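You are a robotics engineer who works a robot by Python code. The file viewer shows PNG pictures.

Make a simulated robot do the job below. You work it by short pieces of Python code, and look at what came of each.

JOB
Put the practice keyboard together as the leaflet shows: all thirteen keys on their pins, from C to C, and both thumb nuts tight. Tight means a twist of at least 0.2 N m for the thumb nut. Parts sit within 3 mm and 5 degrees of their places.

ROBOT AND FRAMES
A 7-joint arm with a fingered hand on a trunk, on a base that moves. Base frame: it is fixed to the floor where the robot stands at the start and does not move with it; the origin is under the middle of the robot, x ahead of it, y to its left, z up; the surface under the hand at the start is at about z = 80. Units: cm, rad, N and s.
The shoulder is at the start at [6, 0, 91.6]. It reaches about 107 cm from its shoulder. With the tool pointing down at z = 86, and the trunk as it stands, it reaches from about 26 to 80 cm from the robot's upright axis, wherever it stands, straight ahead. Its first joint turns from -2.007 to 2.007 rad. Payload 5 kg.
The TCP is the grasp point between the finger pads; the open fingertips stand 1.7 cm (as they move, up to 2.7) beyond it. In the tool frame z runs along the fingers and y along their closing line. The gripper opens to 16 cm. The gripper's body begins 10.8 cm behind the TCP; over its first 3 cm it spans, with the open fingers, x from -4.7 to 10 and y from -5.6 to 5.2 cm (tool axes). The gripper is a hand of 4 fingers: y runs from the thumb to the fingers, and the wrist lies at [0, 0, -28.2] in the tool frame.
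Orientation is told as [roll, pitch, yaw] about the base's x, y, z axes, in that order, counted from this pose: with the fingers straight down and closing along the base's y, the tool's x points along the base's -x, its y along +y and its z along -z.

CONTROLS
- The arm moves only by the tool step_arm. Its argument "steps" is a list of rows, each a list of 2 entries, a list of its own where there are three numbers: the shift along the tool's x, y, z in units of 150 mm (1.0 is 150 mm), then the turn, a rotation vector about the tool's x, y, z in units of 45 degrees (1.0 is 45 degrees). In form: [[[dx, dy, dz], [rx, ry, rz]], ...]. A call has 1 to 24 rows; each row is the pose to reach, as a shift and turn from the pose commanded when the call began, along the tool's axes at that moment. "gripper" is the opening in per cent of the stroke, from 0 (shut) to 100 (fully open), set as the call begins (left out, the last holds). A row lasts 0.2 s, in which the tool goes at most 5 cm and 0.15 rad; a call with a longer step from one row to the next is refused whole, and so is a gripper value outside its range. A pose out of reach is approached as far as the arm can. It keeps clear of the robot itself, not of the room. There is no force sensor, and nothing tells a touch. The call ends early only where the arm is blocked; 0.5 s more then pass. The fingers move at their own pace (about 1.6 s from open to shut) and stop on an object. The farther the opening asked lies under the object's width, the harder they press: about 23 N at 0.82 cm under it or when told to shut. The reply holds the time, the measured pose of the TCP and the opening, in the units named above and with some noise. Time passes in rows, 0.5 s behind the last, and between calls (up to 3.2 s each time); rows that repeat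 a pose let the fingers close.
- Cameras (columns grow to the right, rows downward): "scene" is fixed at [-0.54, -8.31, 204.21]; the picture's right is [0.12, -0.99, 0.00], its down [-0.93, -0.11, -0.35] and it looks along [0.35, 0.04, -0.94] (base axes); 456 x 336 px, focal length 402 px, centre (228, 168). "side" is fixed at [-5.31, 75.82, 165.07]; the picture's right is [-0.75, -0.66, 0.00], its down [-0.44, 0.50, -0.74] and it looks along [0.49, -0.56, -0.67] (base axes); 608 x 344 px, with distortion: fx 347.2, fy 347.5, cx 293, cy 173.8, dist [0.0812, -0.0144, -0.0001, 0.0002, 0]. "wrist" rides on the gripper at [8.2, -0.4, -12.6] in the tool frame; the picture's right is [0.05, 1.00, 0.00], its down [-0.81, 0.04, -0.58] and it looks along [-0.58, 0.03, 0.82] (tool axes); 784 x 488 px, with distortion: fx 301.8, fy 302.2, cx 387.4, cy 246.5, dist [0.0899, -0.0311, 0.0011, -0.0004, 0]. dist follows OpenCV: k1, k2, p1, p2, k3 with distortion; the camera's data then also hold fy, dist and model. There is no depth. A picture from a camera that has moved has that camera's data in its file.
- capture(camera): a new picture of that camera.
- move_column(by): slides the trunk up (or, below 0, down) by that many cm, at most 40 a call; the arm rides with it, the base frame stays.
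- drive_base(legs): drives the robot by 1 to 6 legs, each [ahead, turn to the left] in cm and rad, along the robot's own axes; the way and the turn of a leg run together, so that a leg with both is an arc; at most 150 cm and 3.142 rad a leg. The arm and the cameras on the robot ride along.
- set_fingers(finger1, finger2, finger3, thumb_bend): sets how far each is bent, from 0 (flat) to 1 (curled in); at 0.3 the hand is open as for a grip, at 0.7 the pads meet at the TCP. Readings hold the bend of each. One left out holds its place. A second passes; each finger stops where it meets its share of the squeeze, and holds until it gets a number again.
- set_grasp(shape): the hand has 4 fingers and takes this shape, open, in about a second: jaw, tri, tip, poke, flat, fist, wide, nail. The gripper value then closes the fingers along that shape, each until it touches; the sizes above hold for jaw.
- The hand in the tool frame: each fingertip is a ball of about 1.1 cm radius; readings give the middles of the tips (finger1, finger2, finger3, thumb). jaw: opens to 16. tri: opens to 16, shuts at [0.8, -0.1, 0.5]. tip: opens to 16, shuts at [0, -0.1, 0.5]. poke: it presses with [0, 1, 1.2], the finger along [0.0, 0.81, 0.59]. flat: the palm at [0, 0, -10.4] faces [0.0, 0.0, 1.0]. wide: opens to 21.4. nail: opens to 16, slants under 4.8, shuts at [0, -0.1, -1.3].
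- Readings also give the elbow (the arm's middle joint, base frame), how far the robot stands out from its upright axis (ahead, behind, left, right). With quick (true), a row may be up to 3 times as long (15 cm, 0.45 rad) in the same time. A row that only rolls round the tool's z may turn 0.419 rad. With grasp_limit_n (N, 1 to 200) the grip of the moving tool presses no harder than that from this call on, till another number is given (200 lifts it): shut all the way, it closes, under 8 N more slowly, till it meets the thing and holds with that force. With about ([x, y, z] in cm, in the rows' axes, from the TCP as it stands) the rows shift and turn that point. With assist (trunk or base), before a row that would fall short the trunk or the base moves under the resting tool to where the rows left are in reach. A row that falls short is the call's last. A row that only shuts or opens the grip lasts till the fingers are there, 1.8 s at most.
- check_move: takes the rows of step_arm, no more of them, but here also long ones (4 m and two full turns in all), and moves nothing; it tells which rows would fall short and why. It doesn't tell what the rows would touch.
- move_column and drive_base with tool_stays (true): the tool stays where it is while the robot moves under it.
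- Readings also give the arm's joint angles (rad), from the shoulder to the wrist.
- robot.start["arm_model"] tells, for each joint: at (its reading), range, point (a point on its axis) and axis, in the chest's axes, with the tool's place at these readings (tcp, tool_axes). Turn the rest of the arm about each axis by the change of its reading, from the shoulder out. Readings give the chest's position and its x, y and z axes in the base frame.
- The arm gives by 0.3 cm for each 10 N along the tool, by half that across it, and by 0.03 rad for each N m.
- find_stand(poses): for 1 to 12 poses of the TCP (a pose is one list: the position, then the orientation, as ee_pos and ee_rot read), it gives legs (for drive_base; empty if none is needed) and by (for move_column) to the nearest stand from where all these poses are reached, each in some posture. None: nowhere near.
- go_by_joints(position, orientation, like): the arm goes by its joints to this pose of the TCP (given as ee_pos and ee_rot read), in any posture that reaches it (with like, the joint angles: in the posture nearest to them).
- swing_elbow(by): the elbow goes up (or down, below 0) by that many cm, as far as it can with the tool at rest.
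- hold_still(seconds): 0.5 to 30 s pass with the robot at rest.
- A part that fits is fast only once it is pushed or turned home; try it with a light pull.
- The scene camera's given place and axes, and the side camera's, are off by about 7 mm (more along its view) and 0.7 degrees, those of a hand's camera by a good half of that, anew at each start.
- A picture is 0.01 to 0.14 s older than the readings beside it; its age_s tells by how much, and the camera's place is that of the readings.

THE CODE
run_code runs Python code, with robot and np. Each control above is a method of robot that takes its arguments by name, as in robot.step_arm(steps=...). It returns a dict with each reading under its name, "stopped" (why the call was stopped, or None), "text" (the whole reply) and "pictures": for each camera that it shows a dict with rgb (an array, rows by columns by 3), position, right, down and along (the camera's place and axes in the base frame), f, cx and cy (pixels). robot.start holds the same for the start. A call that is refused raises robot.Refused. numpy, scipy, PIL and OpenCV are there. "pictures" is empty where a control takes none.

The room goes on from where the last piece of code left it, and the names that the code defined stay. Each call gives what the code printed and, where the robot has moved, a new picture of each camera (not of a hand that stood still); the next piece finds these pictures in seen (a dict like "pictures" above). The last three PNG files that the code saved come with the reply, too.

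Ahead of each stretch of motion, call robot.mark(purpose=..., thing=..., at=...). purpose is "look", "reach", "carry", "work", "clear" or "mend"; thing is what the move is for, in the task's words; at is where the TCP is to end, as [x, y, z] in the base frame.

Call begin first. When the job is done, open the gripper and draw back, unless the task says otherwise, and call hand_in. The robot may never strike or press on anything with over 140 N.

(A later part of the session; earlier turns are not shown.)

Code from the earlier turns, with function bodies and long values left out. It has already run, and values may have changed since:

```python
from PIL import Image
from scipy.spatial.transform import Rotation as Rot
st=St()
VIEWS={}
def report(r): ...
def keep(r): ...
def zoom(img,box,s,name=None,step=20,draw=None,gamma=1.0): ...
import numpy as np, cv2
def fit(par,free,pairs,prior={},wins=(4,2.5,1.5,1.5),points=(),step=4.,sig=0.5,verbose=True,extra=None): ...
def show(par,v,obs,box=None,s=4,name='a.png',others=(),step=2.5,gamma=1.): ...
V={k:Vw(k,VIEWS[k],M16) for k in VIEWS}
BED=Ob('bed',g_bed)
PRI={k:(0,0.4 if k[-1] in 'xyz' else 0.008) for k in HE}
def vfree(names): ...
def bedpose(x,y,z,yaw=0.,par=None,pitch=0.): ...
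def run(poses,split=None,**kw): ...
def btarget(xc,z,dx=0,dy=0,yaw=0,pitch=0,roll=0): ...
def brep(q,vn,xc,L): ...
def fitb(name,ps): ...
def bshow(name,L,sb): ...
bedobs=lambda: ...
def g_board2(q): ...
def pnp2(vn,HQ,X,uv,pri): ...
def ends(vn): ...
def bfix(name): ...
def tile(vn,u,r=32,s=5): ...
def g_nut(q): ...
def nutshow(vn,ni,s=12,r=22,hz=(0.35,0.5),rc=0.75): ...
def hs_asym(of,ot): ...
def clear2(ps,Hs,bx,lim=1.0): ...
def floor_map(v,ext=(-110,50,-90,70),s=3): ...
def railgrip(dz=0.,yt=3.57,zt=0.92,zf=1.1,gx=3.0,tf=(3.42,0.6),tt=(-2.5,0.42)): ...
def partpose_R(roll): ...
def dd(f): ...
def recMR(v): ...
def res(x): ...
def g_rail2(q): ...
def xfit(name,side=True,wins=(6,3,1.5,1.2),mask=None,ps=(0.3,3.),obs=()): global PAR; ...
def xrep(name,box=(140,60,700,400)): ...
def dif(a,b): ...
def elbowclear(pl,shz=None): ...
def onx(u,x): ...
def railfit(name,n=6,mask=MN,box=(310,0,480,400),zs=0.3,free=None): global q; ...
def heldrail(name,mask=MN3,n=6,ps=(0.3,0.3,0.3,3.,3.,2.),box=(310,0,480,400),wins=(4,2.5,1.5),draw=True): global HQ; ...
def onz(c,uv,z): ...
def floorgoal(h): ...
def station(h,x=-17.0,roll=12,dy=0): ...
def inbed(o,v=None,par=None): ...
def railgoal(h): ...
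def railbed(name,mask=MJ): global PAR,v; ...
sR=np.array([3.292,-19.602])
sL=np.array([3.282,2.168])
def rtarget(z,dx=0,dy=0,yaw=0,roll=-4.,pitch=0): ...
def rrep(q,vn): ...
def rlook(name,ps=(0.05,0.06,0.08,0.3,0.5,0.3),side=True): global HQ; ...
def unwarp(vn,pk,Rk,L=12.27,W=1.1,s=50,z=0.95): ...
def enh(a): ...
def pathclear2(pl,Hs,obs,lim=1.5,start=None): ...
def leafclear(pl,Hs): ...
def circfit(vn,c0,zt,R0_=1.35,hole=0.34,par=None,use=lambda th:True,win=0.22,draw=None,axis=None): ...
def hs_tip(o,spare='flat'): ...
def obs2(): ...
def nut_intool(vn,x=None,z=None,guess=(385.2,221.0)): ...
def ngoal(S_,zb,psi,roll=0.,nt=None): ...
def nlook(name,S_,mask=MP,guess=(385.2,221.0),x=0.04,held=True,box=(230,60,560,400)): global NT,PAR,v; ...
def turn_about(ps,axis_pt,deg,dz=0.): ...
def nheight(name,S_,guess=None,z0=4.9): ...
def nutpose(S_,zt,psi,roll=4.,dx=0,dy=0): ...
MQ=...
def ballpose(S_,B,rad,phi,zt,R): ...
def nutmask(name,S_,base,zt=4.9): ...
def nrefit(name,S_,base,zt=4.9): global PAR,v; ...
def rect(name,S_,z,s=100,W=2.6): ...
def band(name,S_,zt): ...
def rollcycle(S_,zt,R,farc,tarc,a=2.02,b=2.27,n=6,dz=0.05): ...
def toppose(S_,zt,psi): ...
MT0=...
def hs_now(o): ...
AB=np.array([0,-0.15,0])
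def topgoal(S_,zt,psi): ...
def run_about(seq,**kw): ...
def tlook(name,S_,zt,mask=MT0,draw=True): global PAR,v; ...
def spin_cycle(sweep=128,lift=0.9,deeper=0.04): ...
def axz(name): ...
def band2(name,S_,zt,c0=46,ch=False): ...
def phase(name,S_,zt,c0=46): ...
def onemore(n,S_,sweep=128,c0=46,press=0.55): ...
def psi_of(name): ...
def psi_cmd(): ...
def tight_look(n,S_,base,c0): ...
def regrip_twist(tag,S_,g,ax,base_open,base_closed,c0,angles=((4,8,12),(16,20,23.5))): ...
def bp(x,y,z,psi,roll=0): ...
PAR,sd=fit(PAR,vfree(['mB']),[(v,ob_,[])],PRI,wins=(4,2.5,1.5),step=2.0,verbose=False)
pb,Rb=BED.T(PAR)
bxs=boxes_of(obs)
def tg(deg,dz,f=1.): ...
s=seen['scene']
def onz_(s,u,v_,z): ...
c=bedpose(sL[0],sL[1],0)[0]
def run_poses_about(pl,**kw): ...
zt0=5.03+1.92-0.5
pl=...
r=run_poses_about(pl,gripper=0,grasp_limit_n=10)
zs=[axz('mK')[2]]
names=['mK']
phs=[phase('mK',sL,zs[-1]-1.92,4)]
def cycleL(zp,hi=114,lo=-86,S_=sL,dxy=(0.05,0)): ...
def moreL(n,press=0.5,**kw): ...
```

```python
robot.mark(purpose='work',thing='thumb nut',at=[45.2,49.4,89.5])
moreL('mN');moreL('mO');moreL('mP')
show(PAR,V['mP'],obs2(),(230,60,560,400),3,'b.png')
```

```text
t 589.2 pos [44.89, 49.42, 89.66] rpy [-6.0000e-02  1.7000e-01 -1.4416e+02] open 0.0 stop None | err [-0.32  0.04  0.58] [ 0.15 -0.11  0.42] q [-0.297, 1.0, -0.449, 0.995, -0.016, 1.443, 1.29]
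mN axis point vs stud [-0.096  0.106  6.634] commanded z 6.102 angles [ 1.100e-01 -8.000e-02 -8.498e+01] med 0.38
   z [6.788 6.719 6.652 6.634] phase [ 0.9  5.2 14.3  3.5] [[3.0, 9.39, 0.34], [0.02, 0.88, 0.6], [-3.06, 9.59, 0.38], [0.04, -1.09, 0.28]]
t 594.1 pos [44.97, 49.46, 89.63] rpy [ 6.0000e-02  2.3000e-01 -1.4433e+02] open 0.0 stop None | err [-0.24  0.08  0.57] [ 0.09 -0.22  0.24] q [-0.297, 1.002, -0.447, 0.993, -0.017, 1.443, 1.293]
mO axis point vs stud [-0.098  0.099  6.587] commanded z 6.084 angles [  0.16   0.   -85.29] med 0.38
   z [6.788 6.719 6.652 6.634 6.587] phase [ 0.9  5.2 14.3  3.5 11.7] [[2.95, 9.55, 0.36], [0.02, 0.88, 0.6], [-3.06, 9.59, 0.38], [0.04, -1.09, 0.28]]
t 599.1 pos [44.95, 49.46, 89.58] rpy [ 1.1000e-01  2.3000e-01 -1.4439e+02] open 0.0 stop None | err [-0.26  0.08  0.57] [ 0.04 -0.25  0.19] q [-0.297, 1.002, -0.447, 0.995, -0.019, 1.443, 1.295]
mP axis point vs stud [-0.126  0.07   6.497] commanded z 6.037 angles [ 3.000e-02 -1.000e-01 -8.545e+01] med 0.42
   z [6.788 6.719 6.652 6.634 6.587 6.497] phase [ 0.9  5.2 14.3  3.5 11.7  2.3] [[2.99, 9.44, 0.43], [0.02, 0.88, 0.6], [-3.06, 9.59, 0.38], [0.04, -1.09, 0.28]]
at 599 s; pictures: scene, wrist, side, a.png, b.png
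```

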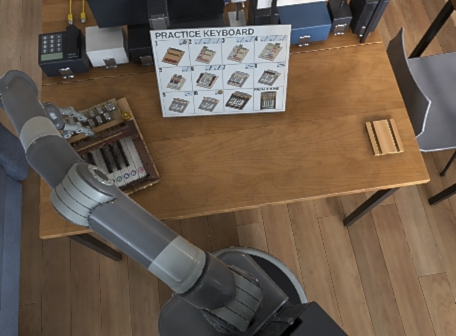

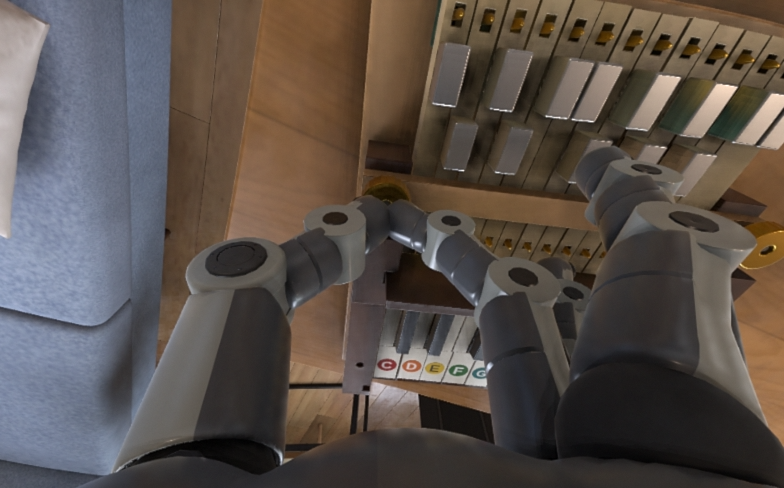

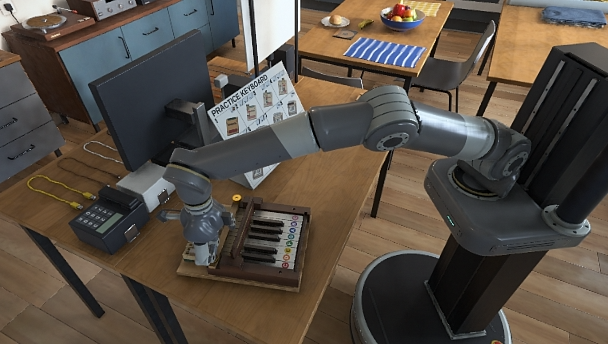

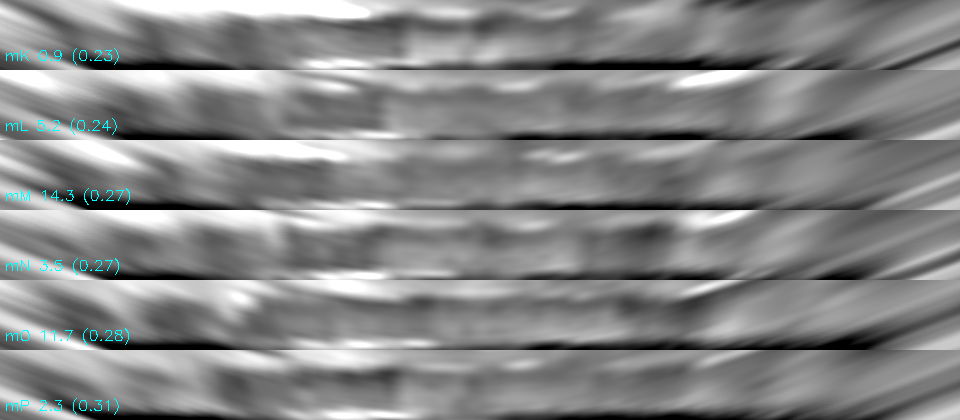

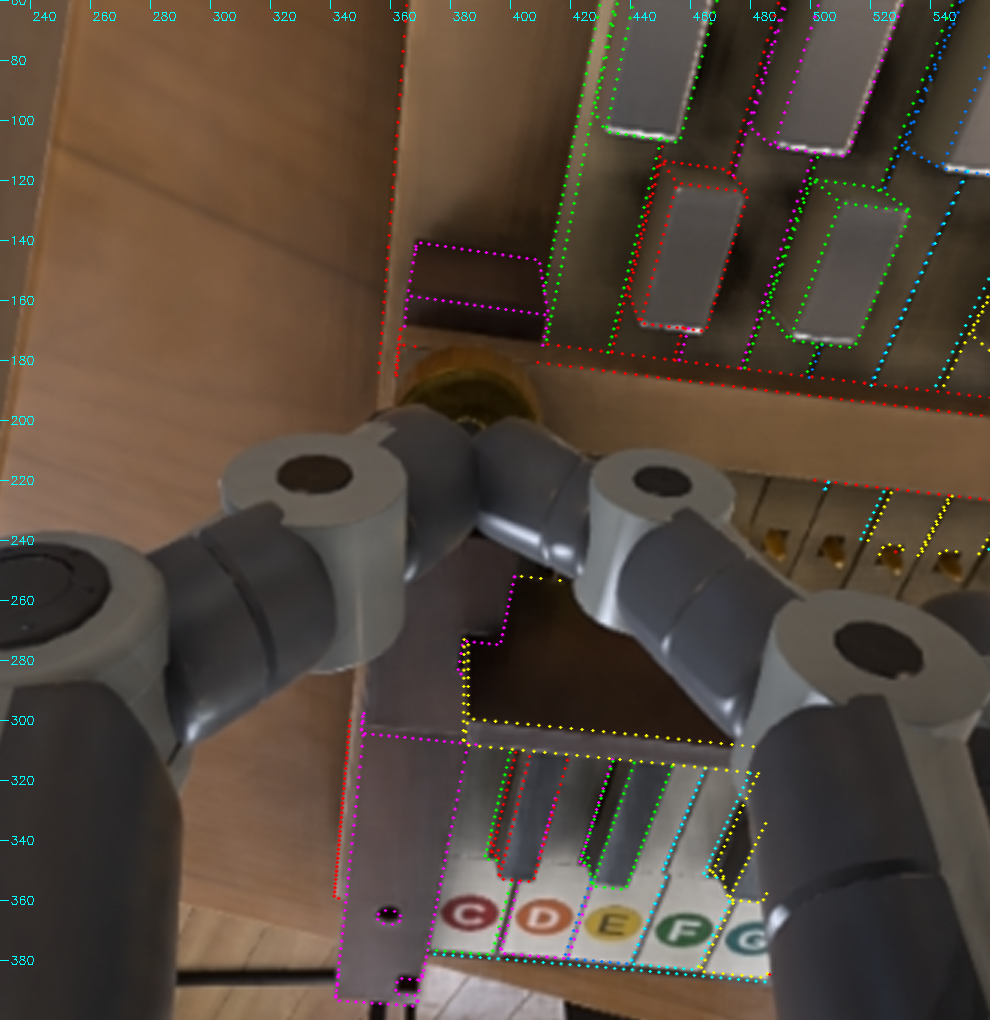

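```python
robot.mark(purpose='work',thing='thumb nut',at=[45.2,49.4,89.4])
moreL('mQ');moreL('mR')
print([V[n] is not None and VIEWS[n]['r']['ee_pos'][2] for n in names])
```

```text
t 604.1 pos [44.91, 49.38, 89.58] rpy [ 1.1000e-01  1.7000e-01 -1.4416e+02] open 0.0 stop None | err [-0.3   0.    0.66] [ 0.01 -0.21  0.42] q [-0.309, 1.007, -0.475, 0.991, 0.003, 1.452, 1.278]
mQ axis point vs stud [-0.131  0.196  6.633] commanded z 5.947 angles [  0.62   0.34 -84.98] med 0.55
   z [6.788 6.719 6.652 6.634 6.587 6.497 6.633] phase [ 0.9  5.2 14.3  3.5 11.7  2.3 14. ] [[2.99, 9.44, 0.43], [0.02, 0.88, 0.6], [-3.06, 9.59, 0.38], [0.04, -1.09, 0.28]]
t 609.1 pos [45.0, 49.26, 89.46] rpy [ 1.100e-01  6.000e-02 -1.441e+02] open 0.0 stop None | err [-0.21 -0.12  0.4 ] [-0.06 -0.11  0.47] q [-0.304, 1.004, -0.464, 0.995, -0.005, 1.449, 1.278]
mR axis point vs stud [-0.155 -0.025  6.465] commanded z 6.083 angles [ 1.400e-01 -4.000e-02 -8.552e+01] med 0.38
   z [6.788 6.719 6.652 6.634 6.587 6.497 6.633 6.465] phase [ 0.9  5.2 14.3  3.5 11.7  2.3 14.   2.9] [[2.99, 9.44, 0.43], [0.02, 0.88, 0.6], [-3.06, 9.59, 0.38], [0.02, -0.86, 0.29]]
[89.87, 89.77, 89.71, 89.66, 89.63, 89.58, 89.58, 89.46]
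at 609 s; pictures: scene, wrist, side, a.png
```

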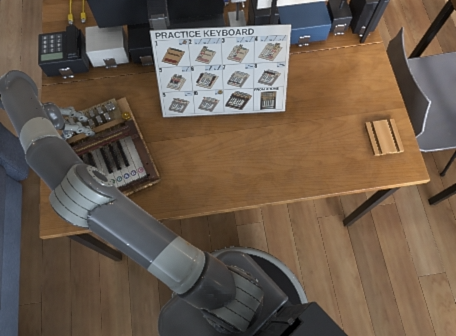

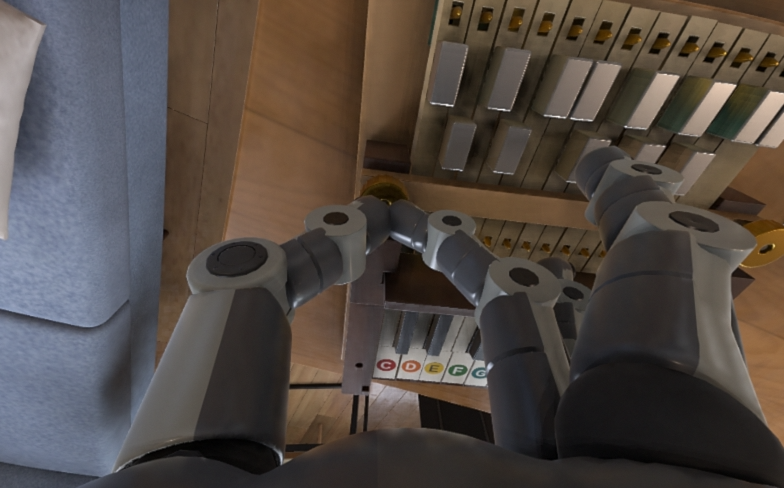

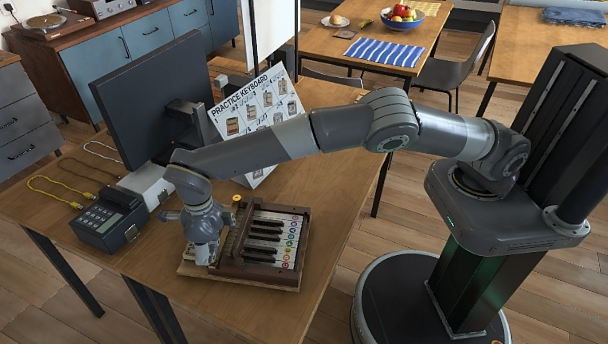

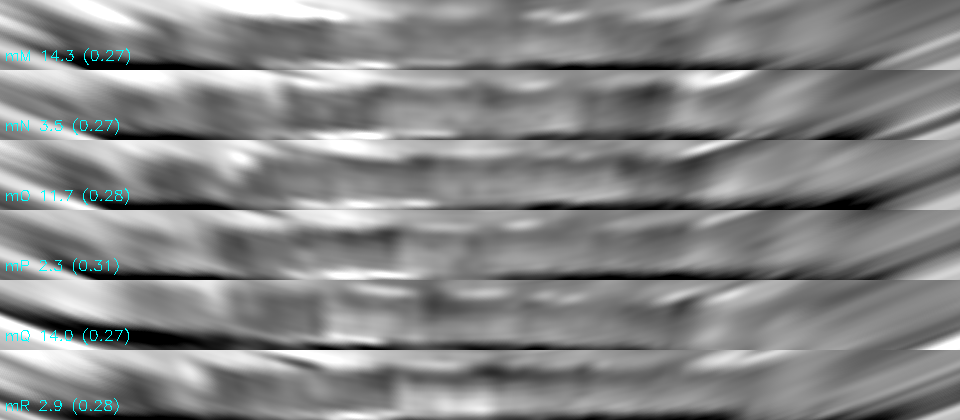

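```python
def refit_view(name,S_,zt,mask=MT0,init=None):
    global PAR
    if init is not None:
        for k in 'xyzabc': PAR[name+'~'+k]=PAR[init+'~'+k]
    V[name]=v=nutmask(name,S_,mask,zt)
    PAR,sd=fit(PAR,vfree([name]),[(v,obs2(),[])],PRI,wins=(5,3,2,1.5,1.2),step=2.0,verbose=False)
    print(name,(axz(name)-np.r_[S_,0]).round(3),'med',np.round(np.median(np.abs(np.concatenate([r_[m['ww']>0] for m,r_ in zip(fit.M,fit.R)]))),2),[round(PAR[name+'~'+k],2) for k in 'xyzabc'])
for n in names: print(n,[round(PAR[n+'~'+k],2) for k in 'xyzabc'])
refit_view('mQ',sL,4.65,init='mP')
def rimprof(name,S_,c0=4,w=35):
    c=V[name].cam(PAR);pb,Rb=BED.T(PAR)
    th=np.radians(np.linspace(c0+w,c0-w,200));z=np.linspace(3.0,5.6,261);T,Z=np.meshgrid(th,z)
    uv=c.proj(np.c_[S_[0]+1.33*np.cos(T.ravel()),S_[1]+1.33*np.sin(T.ravel()),Z.ravel()]@Rb.T+pb).reshape(*T.shape,2).astype(np.float32)
    g=cv2.remap(VIEWS[name]['rgb'].astype(np.float32),uv[...,0],uv[...,1],cv2.INTER_CUBIC)
    return z,g
ims=[]
for n in ['mJ']+names:
    z,g=rimprof(n,sL);m=g.mean(1);rg=(m[:,0]-m[:,1])/m.sum(1);yb=(m[:,0]-m[:,2])/m.sum(1)
    d1=np.gradient(cv2.GaussianBlur(rg[None],(0,0),3)[0]);d2=np.gradient(cv2.GaussianBlur(yb[None],(0,0),3)[0])
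    print(n,'top rim',z[d1.argmin()].round(2),'low rim',z[d2.argmax()].round(2))
    ims.append(np.clip(255*(g/255)**0.7,0,255).astype(np.uint8)[::-1,::2])
Image.fromarray(cv2.resize(np.hstack(ims),None,fx=1.3,fy=2)).save('a.png')
```

```text
mK [-0.07, -0.0, -0.14, 0.0, -0.0, 0.0]
mL [-0.03, -0.06, -0.1, -0.0, 0.01, 0.0]
mM [0.09, -0.1, -0.16, -0.0, 0.0, 0.01]
mN [-0.0, -0.0, -0.05, -0.01, 0.0, 0.01]
mO [-0.05, -0.03, -0.06, -0.01, 0.0, 0.01]
mP [0.06, -0.13, -0.11, -0.0, 0.01, 0.01]
mQ [-0.04, 0.03, -0.04, -0.01, -0.01, 0.01]
mR [-0.02, -0.02, -0.06, -0.0, 0.0, -0.0]
mQ [-0.02  -0.208  6.523] med 0.58 [0.26, -0.26, -0.16, 0.01, -0.0, 0.0]
mJ top rim 4.94 low rim 4.06
mK top rim 5.12 low rim 4.0
code329:21: RuntimeWarning: invalid value encountered in power
  ims.append(np.clip(255*(g/255)**0.7,0,255).astype(np.uint8)[::-1,::2])
code329:21: RuntimeWarning: invalid value encountered in cast
  ims.append(np.clip(255*(g/255)**0.7,0,255).astype(np.uint8)[::-1,::2])
mL top rim 5.08 low rim 3.98
mM top rim 5.01 low rim 5.33
mN top rim 4.98 low rim 3.86
mO top rim 4.95 low rim 3.81
mP top rim 4.86 low rim 5.17
mQ top rim 4.52 low rim 3.62
mR top rim 4.85 low rim 3.72
at 609 s; pictures: a.png
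```

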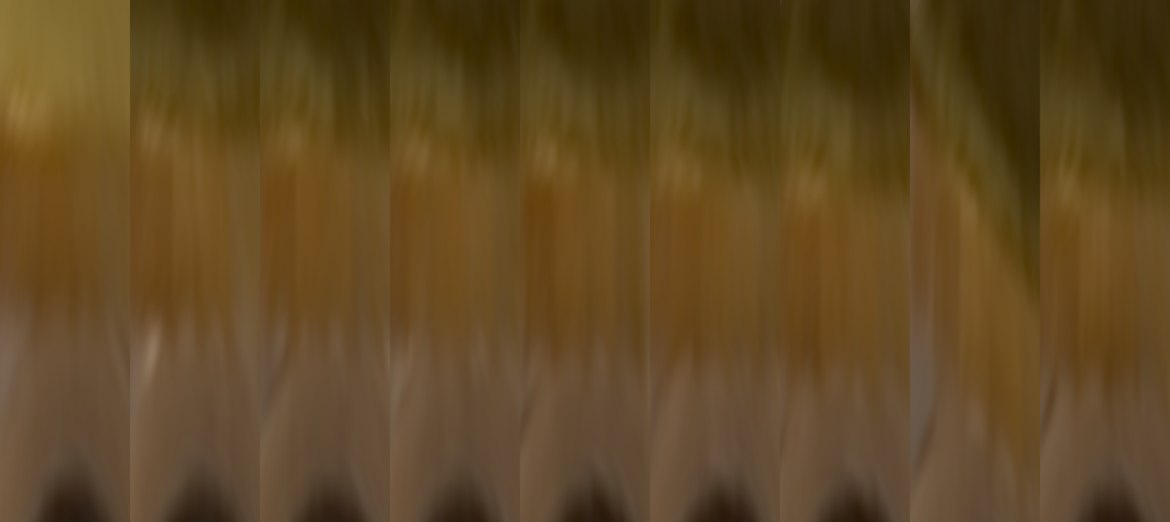

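```python
def init_from(name,ref):
    # start from the hand pose seen in ref
    from scipy.optimize import least_squares
    p0,R0_=V[ref].hand(PAR)
    def f(x):
        P=dict(PAR)
        for k,a in zip('xyzabc',x):P[name+'~'+k]=a
        p,R=V[name].hand(P);return np.r_[p-p0,20*Rot.from_matrix(R@R0_.T).as_rotvec()]
    x=least_squares(f,np.zeros(6)).x
    for k,a in zip('xyzabc',x):PAR[name+'~'+k]=a
for ref in ['mP','mR','mO']:
    init_from('mQ',ref);V['mQ']=v=nutmask('mQ',sL,MT0,4.65)
    PAR,sd=fit(PAR,vfree(['mQ']),[(v,obs2(),[])],PRI,wins=(3,2,1.5,1.2),step=2.0,verbose=False)
    print(ref,(axz('mQ')-np.r_[sL,0]).round(3),np.round(np.median(np.abs(np.concatenate([r_[m['ww']>0] for m,r_ in zip(fit.M,fit.R)]))),2),phase('mQ',sL,4.65,4))
show(PAR,V['mQ'],obs2(),(230,60,560,400),3,'b.png')
ims=[]
for n in ['mJ']+names:
    z,g=rimprof(n,sL);ims.append(np.clip(255*(np.maximum(g,0)/255)**0.7,0,255).astype(np.uint8)[::-1,::2])
Image.fromarray(cv2.resize(np.hstack(ims),None,fx=1.3,fy=2)).save('a.png')
Image.fromarray(np.vstack([band2(n,sL,4.75,4) for n in names[-5:]])).save('c.png')
```

```text
mP [-0.194  0.067  6.367] 0.48 10.325698796236612
mR [-0.039 -0.214  6.497] 0.56 10.22336640693511
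mO [-0.191  0.067  6.369] 0.48 10.315253317109477
at 609 s; pictures: b.png, a.png, c.png
```

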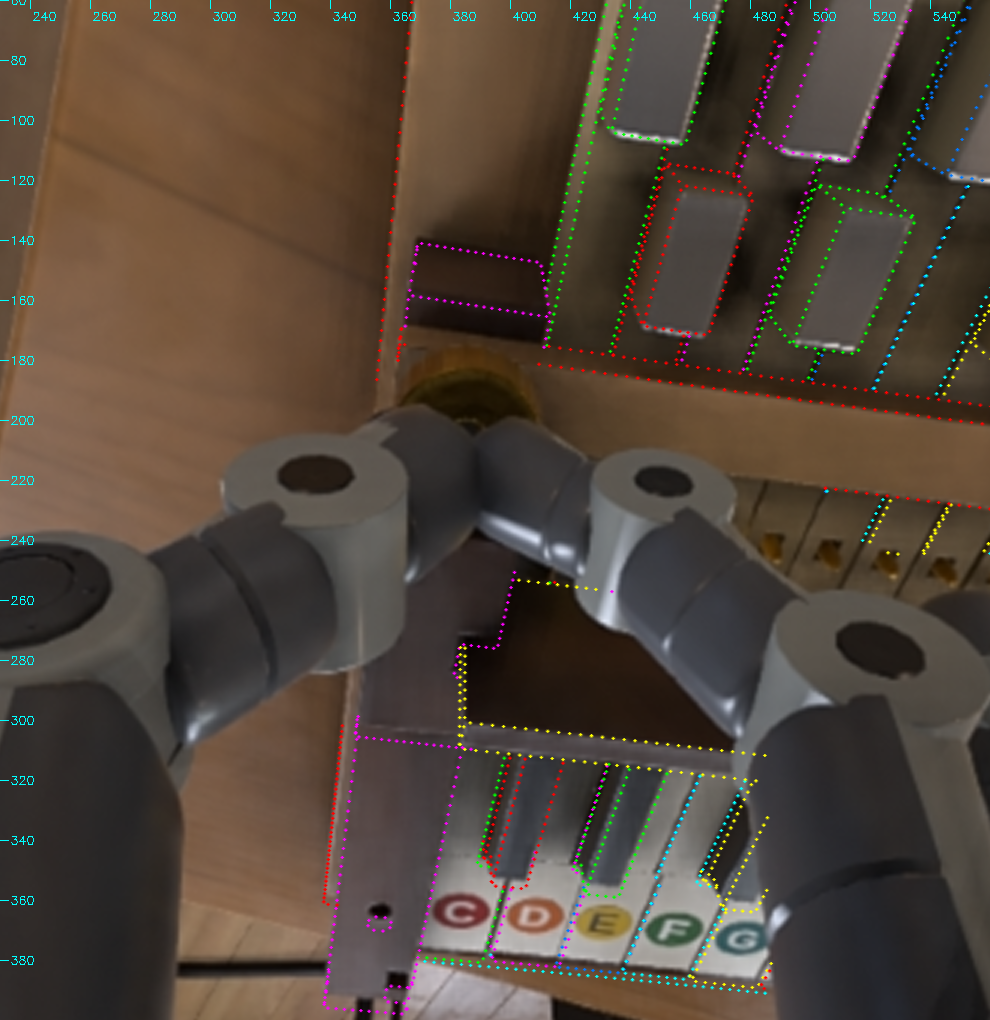

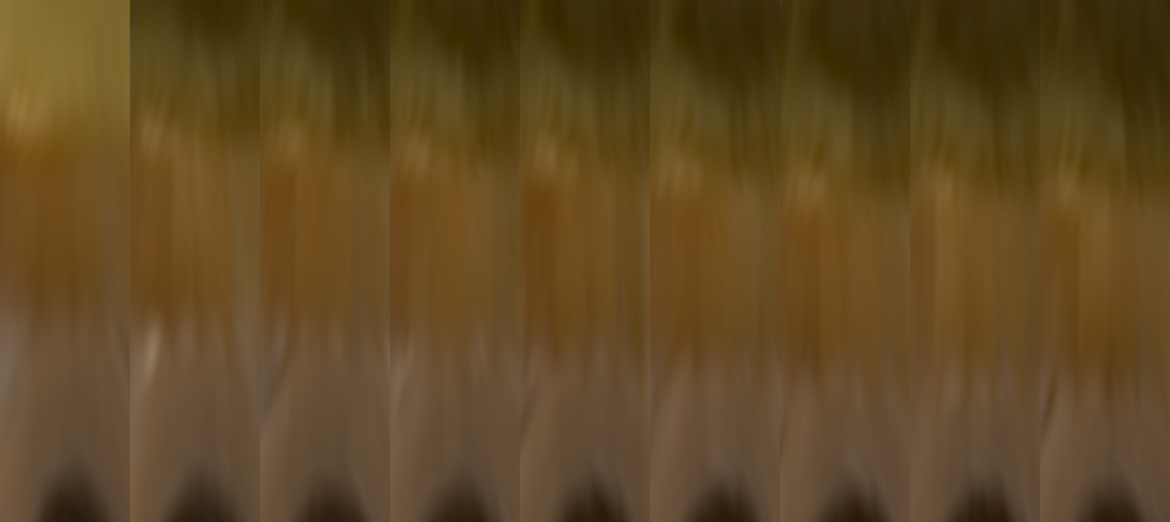

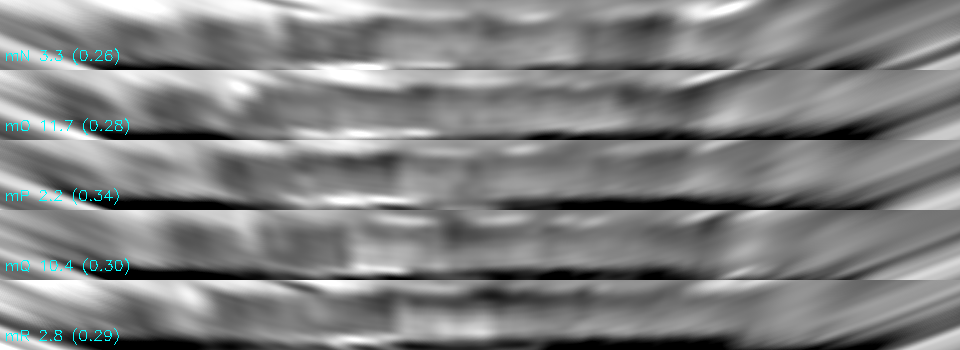

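```python
zs[-2]=6.48;phs[-2]=10.4
robot.mark(purpose='work',thing='thumb nut',at=[45.2,49.4,89.4])
moreL('mS',press=0.45)
show(PAR,V['mS'],obs2(),(230,60,560,400),3,'b.png')
ims=[]
for n in ['mJ']+names:
    z,g=rimprof(n,sL);ims.append(np.clip(255*(np.maximum(g,0)/255)**0.7,0,255).astype(np.uint8)[::-1,::2])
Image.fromarray(cv2.resize(np.hstack(ims),None,fx=1.2,fy=2)).save('c.png')
```

```text
t 614.1 pos [45.01, 49.3, 89.46] rpy [ 1.1000e-01  6.0000e-02 -1.4416e+02] open 0.0 stop None | err [-0.2  -0.08  0.52] [-0.06 -0.11  0.42] q [-0.3, 1.005, -0.459, 0.991, -0.01, 1.45, 1.285]
mS axis point vs stud [-1.290e-01 -4.000e-03  6.447e+00] commanded z 5.965 angles [ 2.100e-01 -8.000e-02 -8.501e+01] med 0.38
   z [6.788 6.719 6.652 6.634 6.587 6.497 6.48  6.465 6.447] phase [ 0.9  5.2 14.3  3.5 11.7  2.3 10.4  2.9  1.9] [[2.99, 9.44, 0.43], [0.02, 0.88, 0.6], [-3.06, 9.59, 0.38], [0.02, -0.86, 0.29]]
at 614 s; pictures: scene, wrist, side, a.png, b.png, c.png
```

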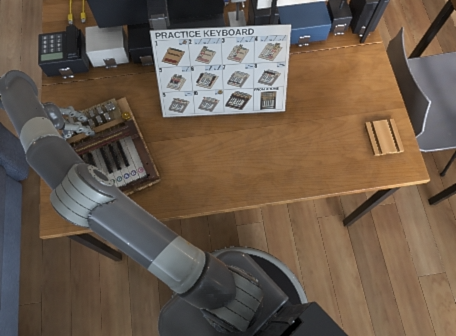

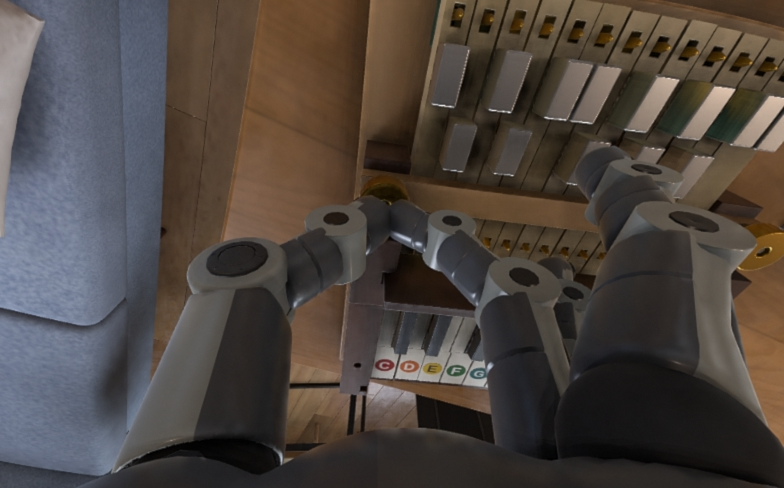

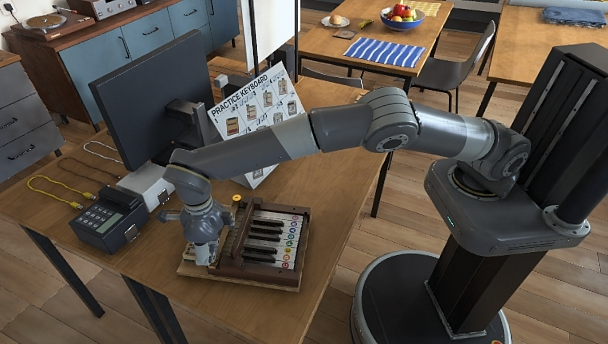

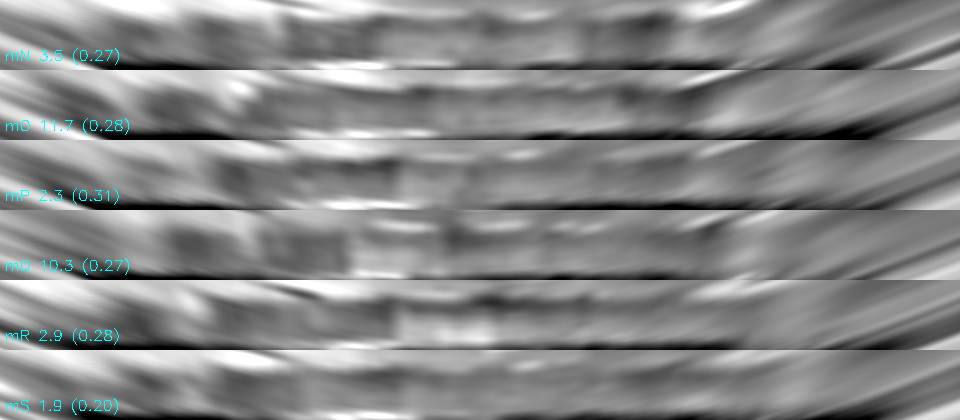

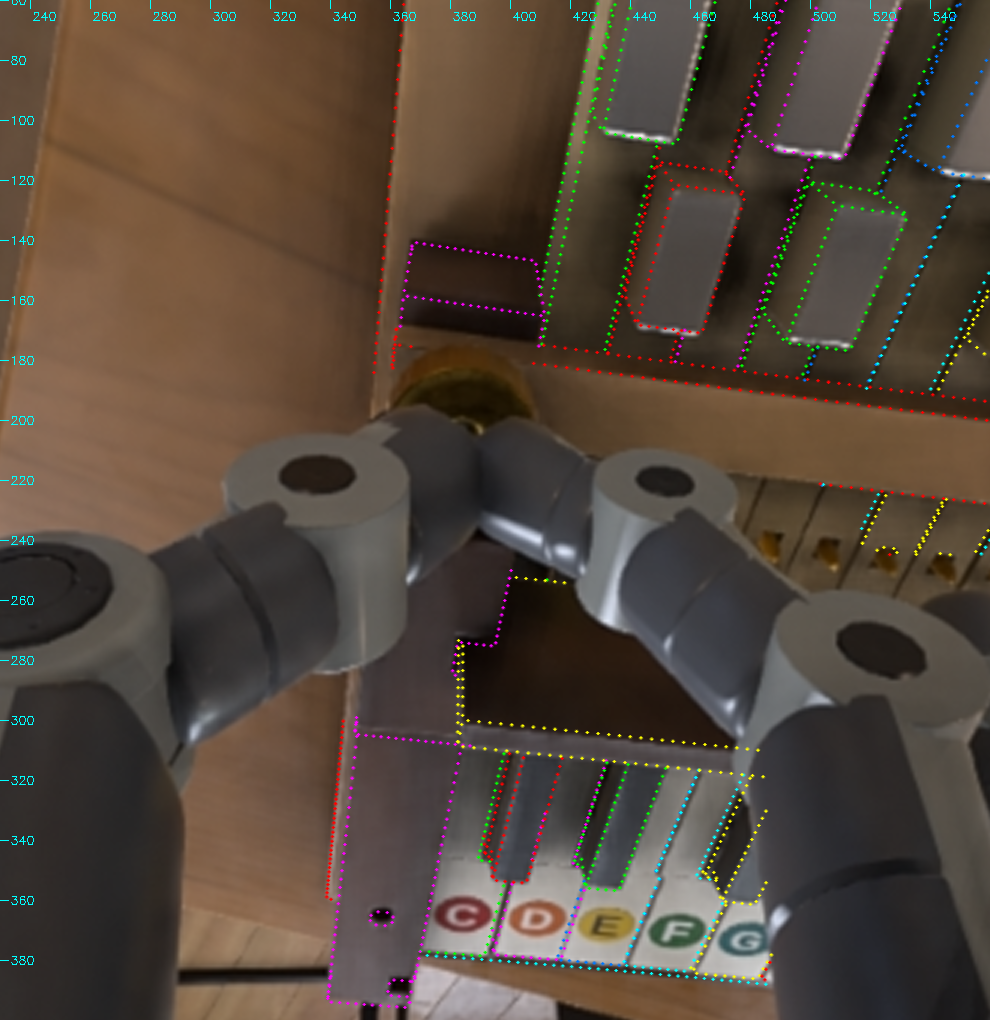

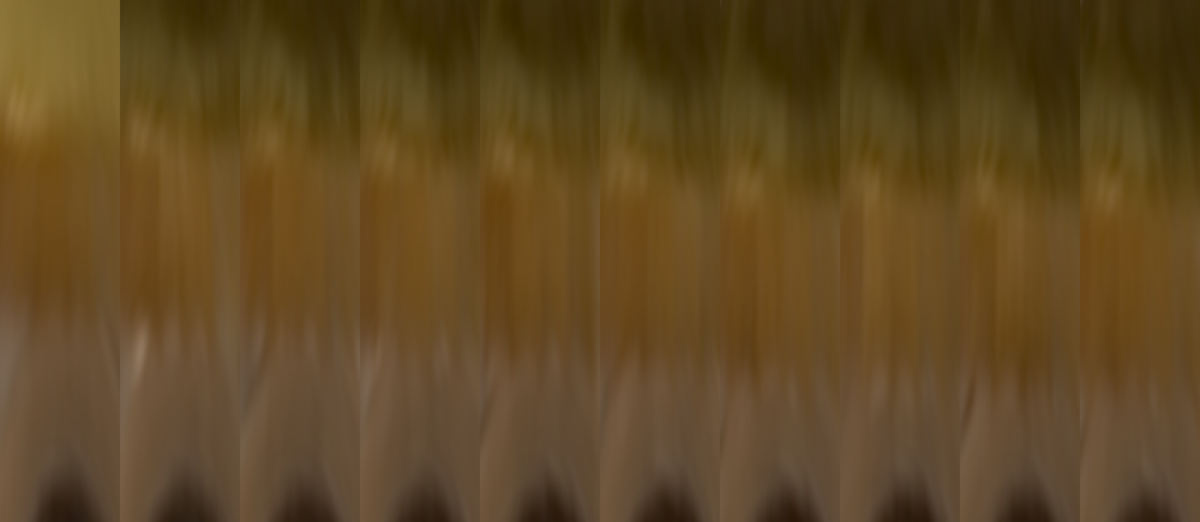

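```python
robot.mark(purpose='work',thing='thumb nut',at=[45.2,49.4,89.4])
moreL('mT',press=0.47,hi=35)
ims=[]
for n in ['mJ']+names:
    z,g=rimprof(n,sL);ims.append(np.clip(255*(np.maximum(g,0)/255)**0.7,0,255).astype(np.uint8)[::-1,::2])
Image.fromarray(cv2.resize(np.hstack(ims),None,fx=1.1,fy=2)).save('c.png')
```

```text
t 617.8 pos [45.03, 49.25, 89.45] rpy [-6.0000e-02  0.0000e+00 -1.4416e+02] open 0.0 stop None | err [-0.18 -0.13  0.55] [0.05 0.03 0.42] q [-0.297, 1.002, -0.452, 0.995, -0.014, 1.447, 1.286]
mT axis point vs stud [-0.134 -0.049  6.424] commanded z 5.927 angles [  0.2   -0.09 -85.03] med 0.42
   z [6.788 6.719 6.652 6.634 6.587 6.497 6.48  6.465 6.447 6.424] phase [ 0.9  5.2 14.3  3.5 11.7  2.3 10.4  2.9  1.9  9.7] [[2.99, 9.44, 0.43], [0.02, 0.88, 0.6], [-3.06, 9.59, 0.38], [0.02, -0.86, 0.29]]
at 618 s; pictures: scene, wrist, side, a.png, c.png
```

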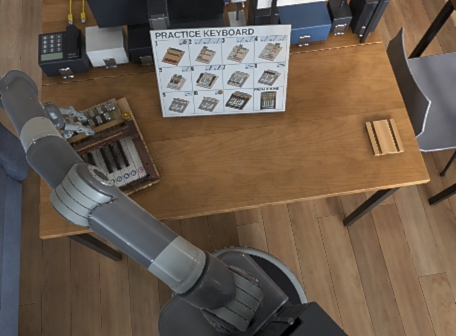

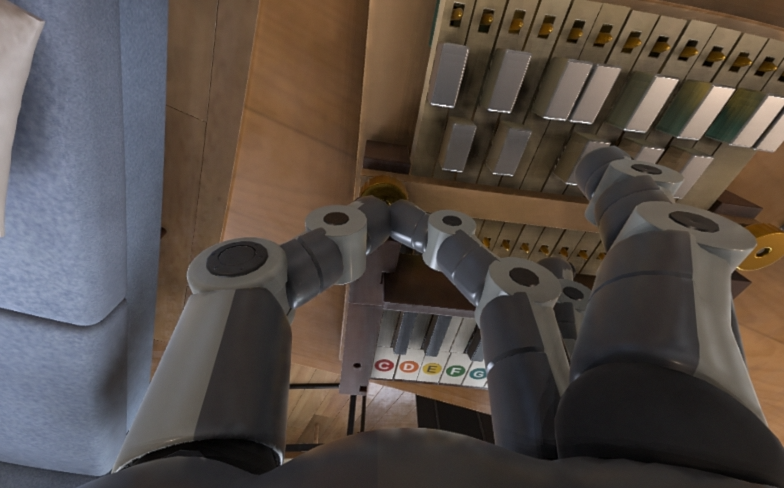

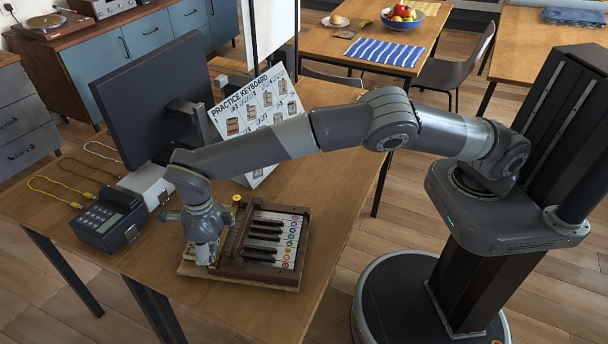

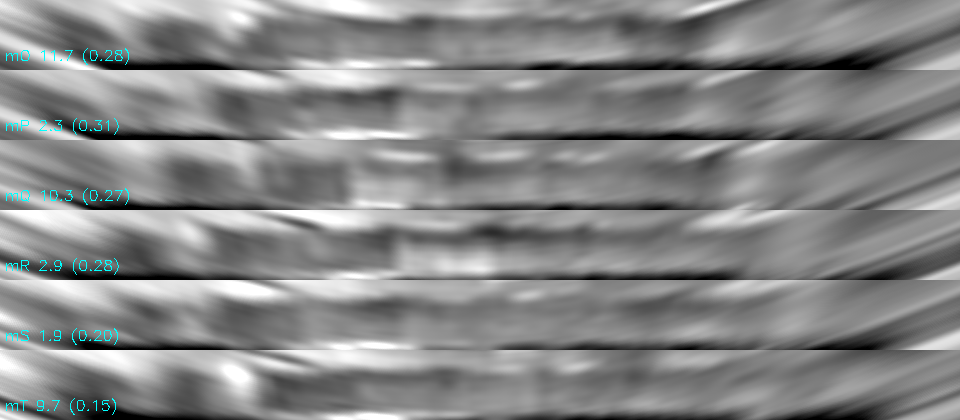

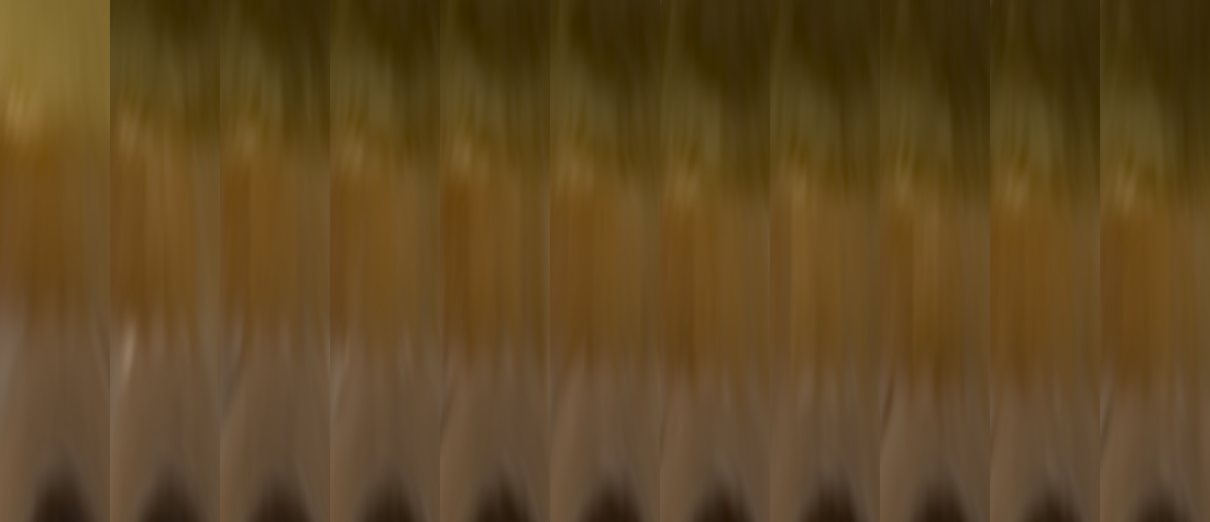

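```python
robot.mark(purpose='work',thing='thumb nut',at=[45.2,49.4,89.4])
moreL('mU',press=0.48,hi=72)
ims=[]
for n in ['mJ']+names:
    z,g=rimprof(n,sL);ims.append(np.clip(255*(np.maximum(g,0)/255)**0.7,0,255).astype(np.uint8)[::-1,::2])
Image.fromarray(cv2.resize(np.hstack(ims),None,fx=1.0,fy=2)).save('c.png')
print(list(VIEWS)[-50:])
```

```text
t 622.3 pos [45.02, 49.22, 89.44] rpy [-1.7000e-01  6.0000e-02 -1.4416e+02] open 0.0 stop None | err [-0.19 -0.16  0.57] [0.17 0.05 0.42] q [-0.311, 1.009, -0.482, 0.997, 0.016, 1.449, 1.267]
mU axis point vs stud [-0.162 -0.059  6.454] commanded z 5.894 angles [  0.1   -0.19 -85.47] med 0.37
   z [6.788 6.719 6.652 6.634 6.587 6.497 6.48  6.465 6.447 6.424 6.454] phase [ 0.9  5.2 14.3  3.5 11.7  2.3 10.4  2.9  1.9  9.7  8.4] [[2.99, 9.44, 0.43], [0.02, 0.88, 0.6], [-3.06, 9.59, 0.38], [0.02, -0.86, 0.29]]
['nM', 'nN', 'nO', 'nP', 'nQ', 'nR', 'nS', 'nS1', 'nS2', 'nS3', 'nS4', 'nS5', 'nS6', 'nS7', 'nS8', 'nS9', 'nS10', 'nS11', 'nS12', 'nT', 'nU', 'nV0', 'nV1', 'nV2', 'nV3', 'nWo', 'nW0', 'nW1', 'nW2', 'mA', 'mB', 'mC', 'mD', 'mE', 'mF', 'mG', 'mH', 'mI', 'mJ', 'mK', 'mL', 'mM', 'mN', 'mO', 'mP', 'mQ', 'mR', 'mS', 'mT', 'mU']
at 622 s; pictures: scene, wrist, side, a.png, c.png
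```

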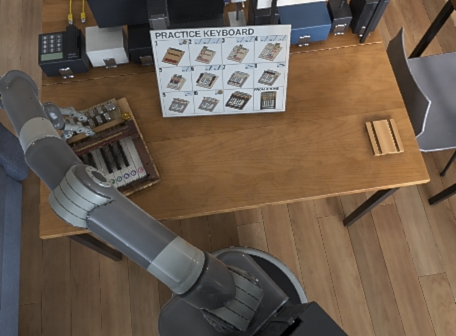

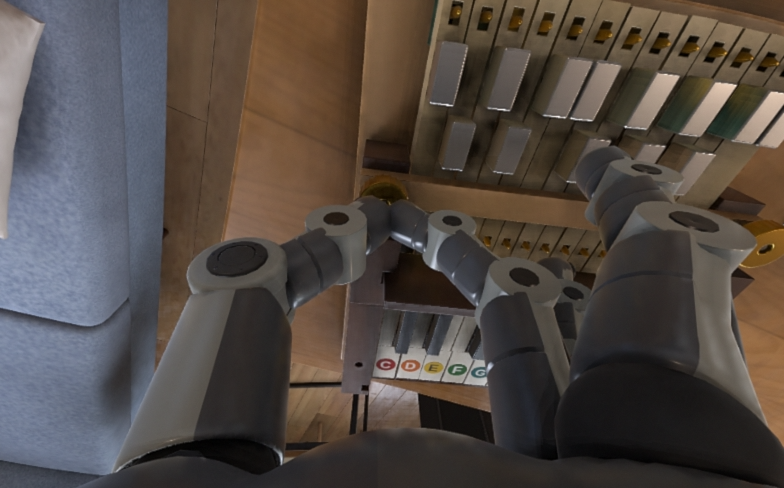

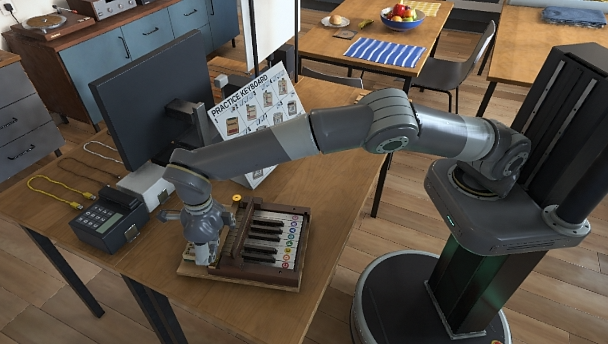

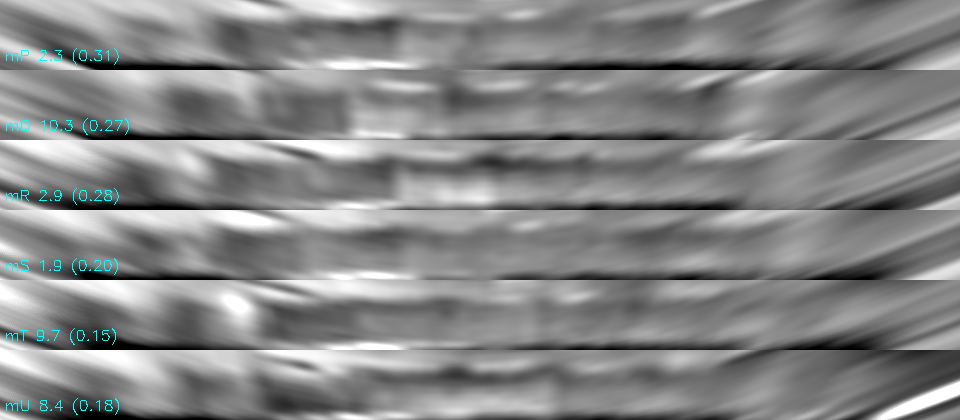

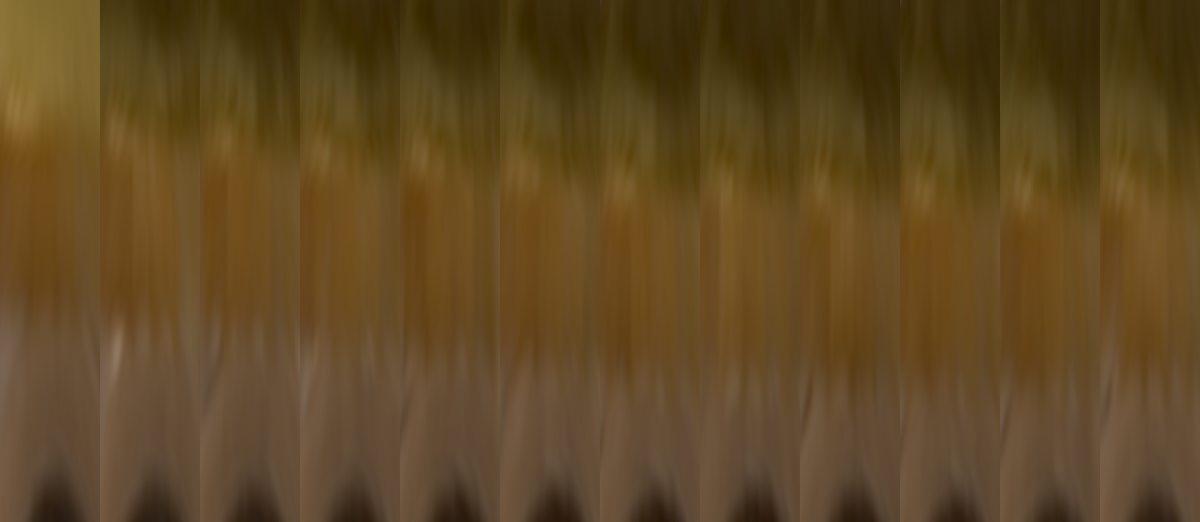

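```python
for psi in (-60,-63.5,-66,-70,-75,-82,-87,-90):
    for zt in (4.9,):
        g=nutpose(sL,zt,psi,roll=4)
        print(psi,zt,'open',clear2(g,hs_tip(3.3,'flat'),bxs,lim=0.7),'| shut',clear2(g,hs_tip(2.3,'drift'),bxs,lim=0.7))
for n in ['nV0','nV1','nV2','nV3','nWo','nW0','nW1','nW2']:
    r=VIEWS[n]['r'];ph,Rh=V[n].hand(PAR);print(n,(Rb.T@(ph-pb)-np.r_[sR,0]).round(2),round(psi_of(n),2),r['opening'],r['fingertips'],round(phase(n,sR,4.55,psi_of(n)+90),1))
```

```text
-60 4.9 open {'sk4': (0.33, '2'), 'scL': (0.16, 'T'), 'xr': (0.43, '2')} | shut {'sE': (0.52, '1'), 'sk1': (0.5, '3'), 'sk4': (0.63, '2'), 'scL': (0.02, 'T'), 'xr': (0.2, 'T')}
-63.5 4.9 open {'sk4': (0.38, '2'), 'scL': (0.32, 'T'), 'xr': (0.39, '2')} | shut {'sE': (0.5, '1'), 'sk1': (0.55, '3'), 'sk4': (0.66, '2'), 'scL': (0.17, 'T'), 'xr': (0.22, 'T')}
-66 4.9 open {'sk4': (0.42, '2'), 'scL': (0.44, 'T'), 'xr': (0.37, '2')} | shut {'sE': (0.5, '1'), 'sF': (0.7, '1'), 'sk4': (0.69, '2'), 'scL': (0.27, 'T'), 'xr': (0.23, 'T')}
-70 4.9 open {'sk4': (0.51, '2'), 'scL': (0.62, 'T'), 'xr': (0.35, '2')} | shut {'sE': (0.5, '1'), 'sF': (0.55, '1'), 'scL': (0.44, 'T'), 'xr': (0.26, 'T')}
-75 4.9 open {'sk4': (0.66, '2'), 'xr': (0.35, '2')} | shut {'sE': (0.52, '1'), 'sF': (0.5, '1'), 'scL': (0.65, 'T'), 'xr': (0.3, 'T')}
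-82 4.9 open {'xr': (0.35, '2')} | shut {'sF': (0.67, '1'), 'sk1': (0.65, '1'), 'xr': (0.32, '2')}
-87 4.9 open {'xr': (0.35, '2')} | shut {'sk1': (0.54, '1'), 'xr': (0.32, '2')}
-90 4.9 open {'sboard': (0.54, '3'), 'xr': (0.35, '2')} | shut {'sk1': (0.51, '1'), 'sboard': (0.53, '3'), 'xr': (0.32, '2')}
nV0 [0.03 0.02 4.87] 86.98 2.24 [[2.98, 9.87, 0.29], [-0.03, 2.05, 0.54], [-2.99, 10.11, 0.12], [-0.03, -2.31, 0.36]] 0.6
nV1 [ 0.03 -0.01  4.83] 75.09 2.24 [[2.96, 9.55, 0.47], [-0.03, 2.05, 0.54], [-2.98, 9.56, 0.41], [-0.03, -2.31, 0.36]] 5.6
nV2 [ 0.01 -0.03  4.85] 64.14 2.24 [[2.96, 9.55, 0.47], [-0.03, 2.05, 0.54], [-2.98, 9.56, 0.41], [-0.03, -2.31, 0.36]] 10.9
nV3 [ 0.03 -0.02  4.94] 63.32 3.17 [[2.98, 12.25, -1.26], [-0.03, 2.7, 0.72], [-3.04, 12.4, -1.41], [0.01, -2.81, 0.37]] 10.9
nWo [-0.02 -0.    4.98] 86.79 3.11 [[3.05, 12.28, -1.38], [-0.03, 2.7, 0.72], [-3.07, 12.49, -1.52], [0.01, -2.81, 0.37]] 8.6
nW0 [0.   0.03 4.88] 86.71 2.35 [[3.0, 10.54, 0.0], [0.1, 2.08, 0.61], [-3.01, 9.93, 0.31], [0.02, -2.3, 0.3]] 8.3
nW1 [0.03 0.   4.79] 77.77 2.35 [[3.01, 9.76, 0.43], [0.02, 2.04, 0.62], [-2.98, 9.39, 0.55], [0.02, -2.3, 0.3]] 9.3
nW2 [0.01 0.02 4.93] 77.05 3.87 [[3.0, 12.18, -1.22], [-0.05, 2.84, 0.48], [-3.04, 12.44, -1.57], [0.01, -3.13, 0.34]] 9.6
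at 622 s; pictures: none, as the robot has not moved
```

```python
S2=np.array(sL)+[0.05,0]
pl=[topgoal(S2,6.5,-86),topgoal(S2,7.0,-85)]+[nutpose(sL,7.15,-79,1),nutpose(sL,7.1,-72,2.5),nutpose(sL,6.7,-67,3.7),nutpose(sL,6.1,-66,4),nutpose(sL,5.6,-66,4),nutpose(sL,5.45,-66,4)]
robot.mark(purpose='reach',thing='thumb nut',at=[round(float(x),1) for x in nutpose(sL,4.92,-66,4)[0]])
r=run(pl,gripper=20,grasp_limit_n=200)
tight_look('mV',sL,MQ[:3],24)
print('commanded',(Rb.T@(st.p-pb)-np.r_[sL,0]).round(3),'goal',(Rb.T@(nutpose(sL,5.45,-66,4)[0]-pb)-np.r_[sL,0]).round(3))
show(PAR,V['mV'],obs2(),(230,60,560,400),3,'a.png');zoom(VIEWS['mV']['rgb'],(330,150,440,260),8,'b.png',10,gamma=0.7)
```

```text
t 624.2 pos [45.0, 49.48, 88.71] rpy [ 4.010e+00 -6.000e-02 -1.245e+02] open 3.23 stop None | err [-0.05 -0.01  0.29] [-0.05  0.02  0.07] q [-0.321, 1.014, -0.438, 0.995, -0.082, 1.415, 1.012]
mV TCP vs stud [-0.172 -0.057  5.453] angles [  4.18  -0.2  -65.85]  nut top z 4.633 (bottom 3.123)  side offset 0.038  hole r 0.321
    psi seen -65.85 read -65.93 commanded -66.00 | knurl 5.5 | q7 1.012 3.23 [0.07, 2.64, 0.55] [-0.04, -2.93, 0.4]
commanded [-0.014  0.032  5.449] goal [-0.014  0.032  5.449]
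at 624 s; pictures: scene, wrist, side, a.png, b.png
```

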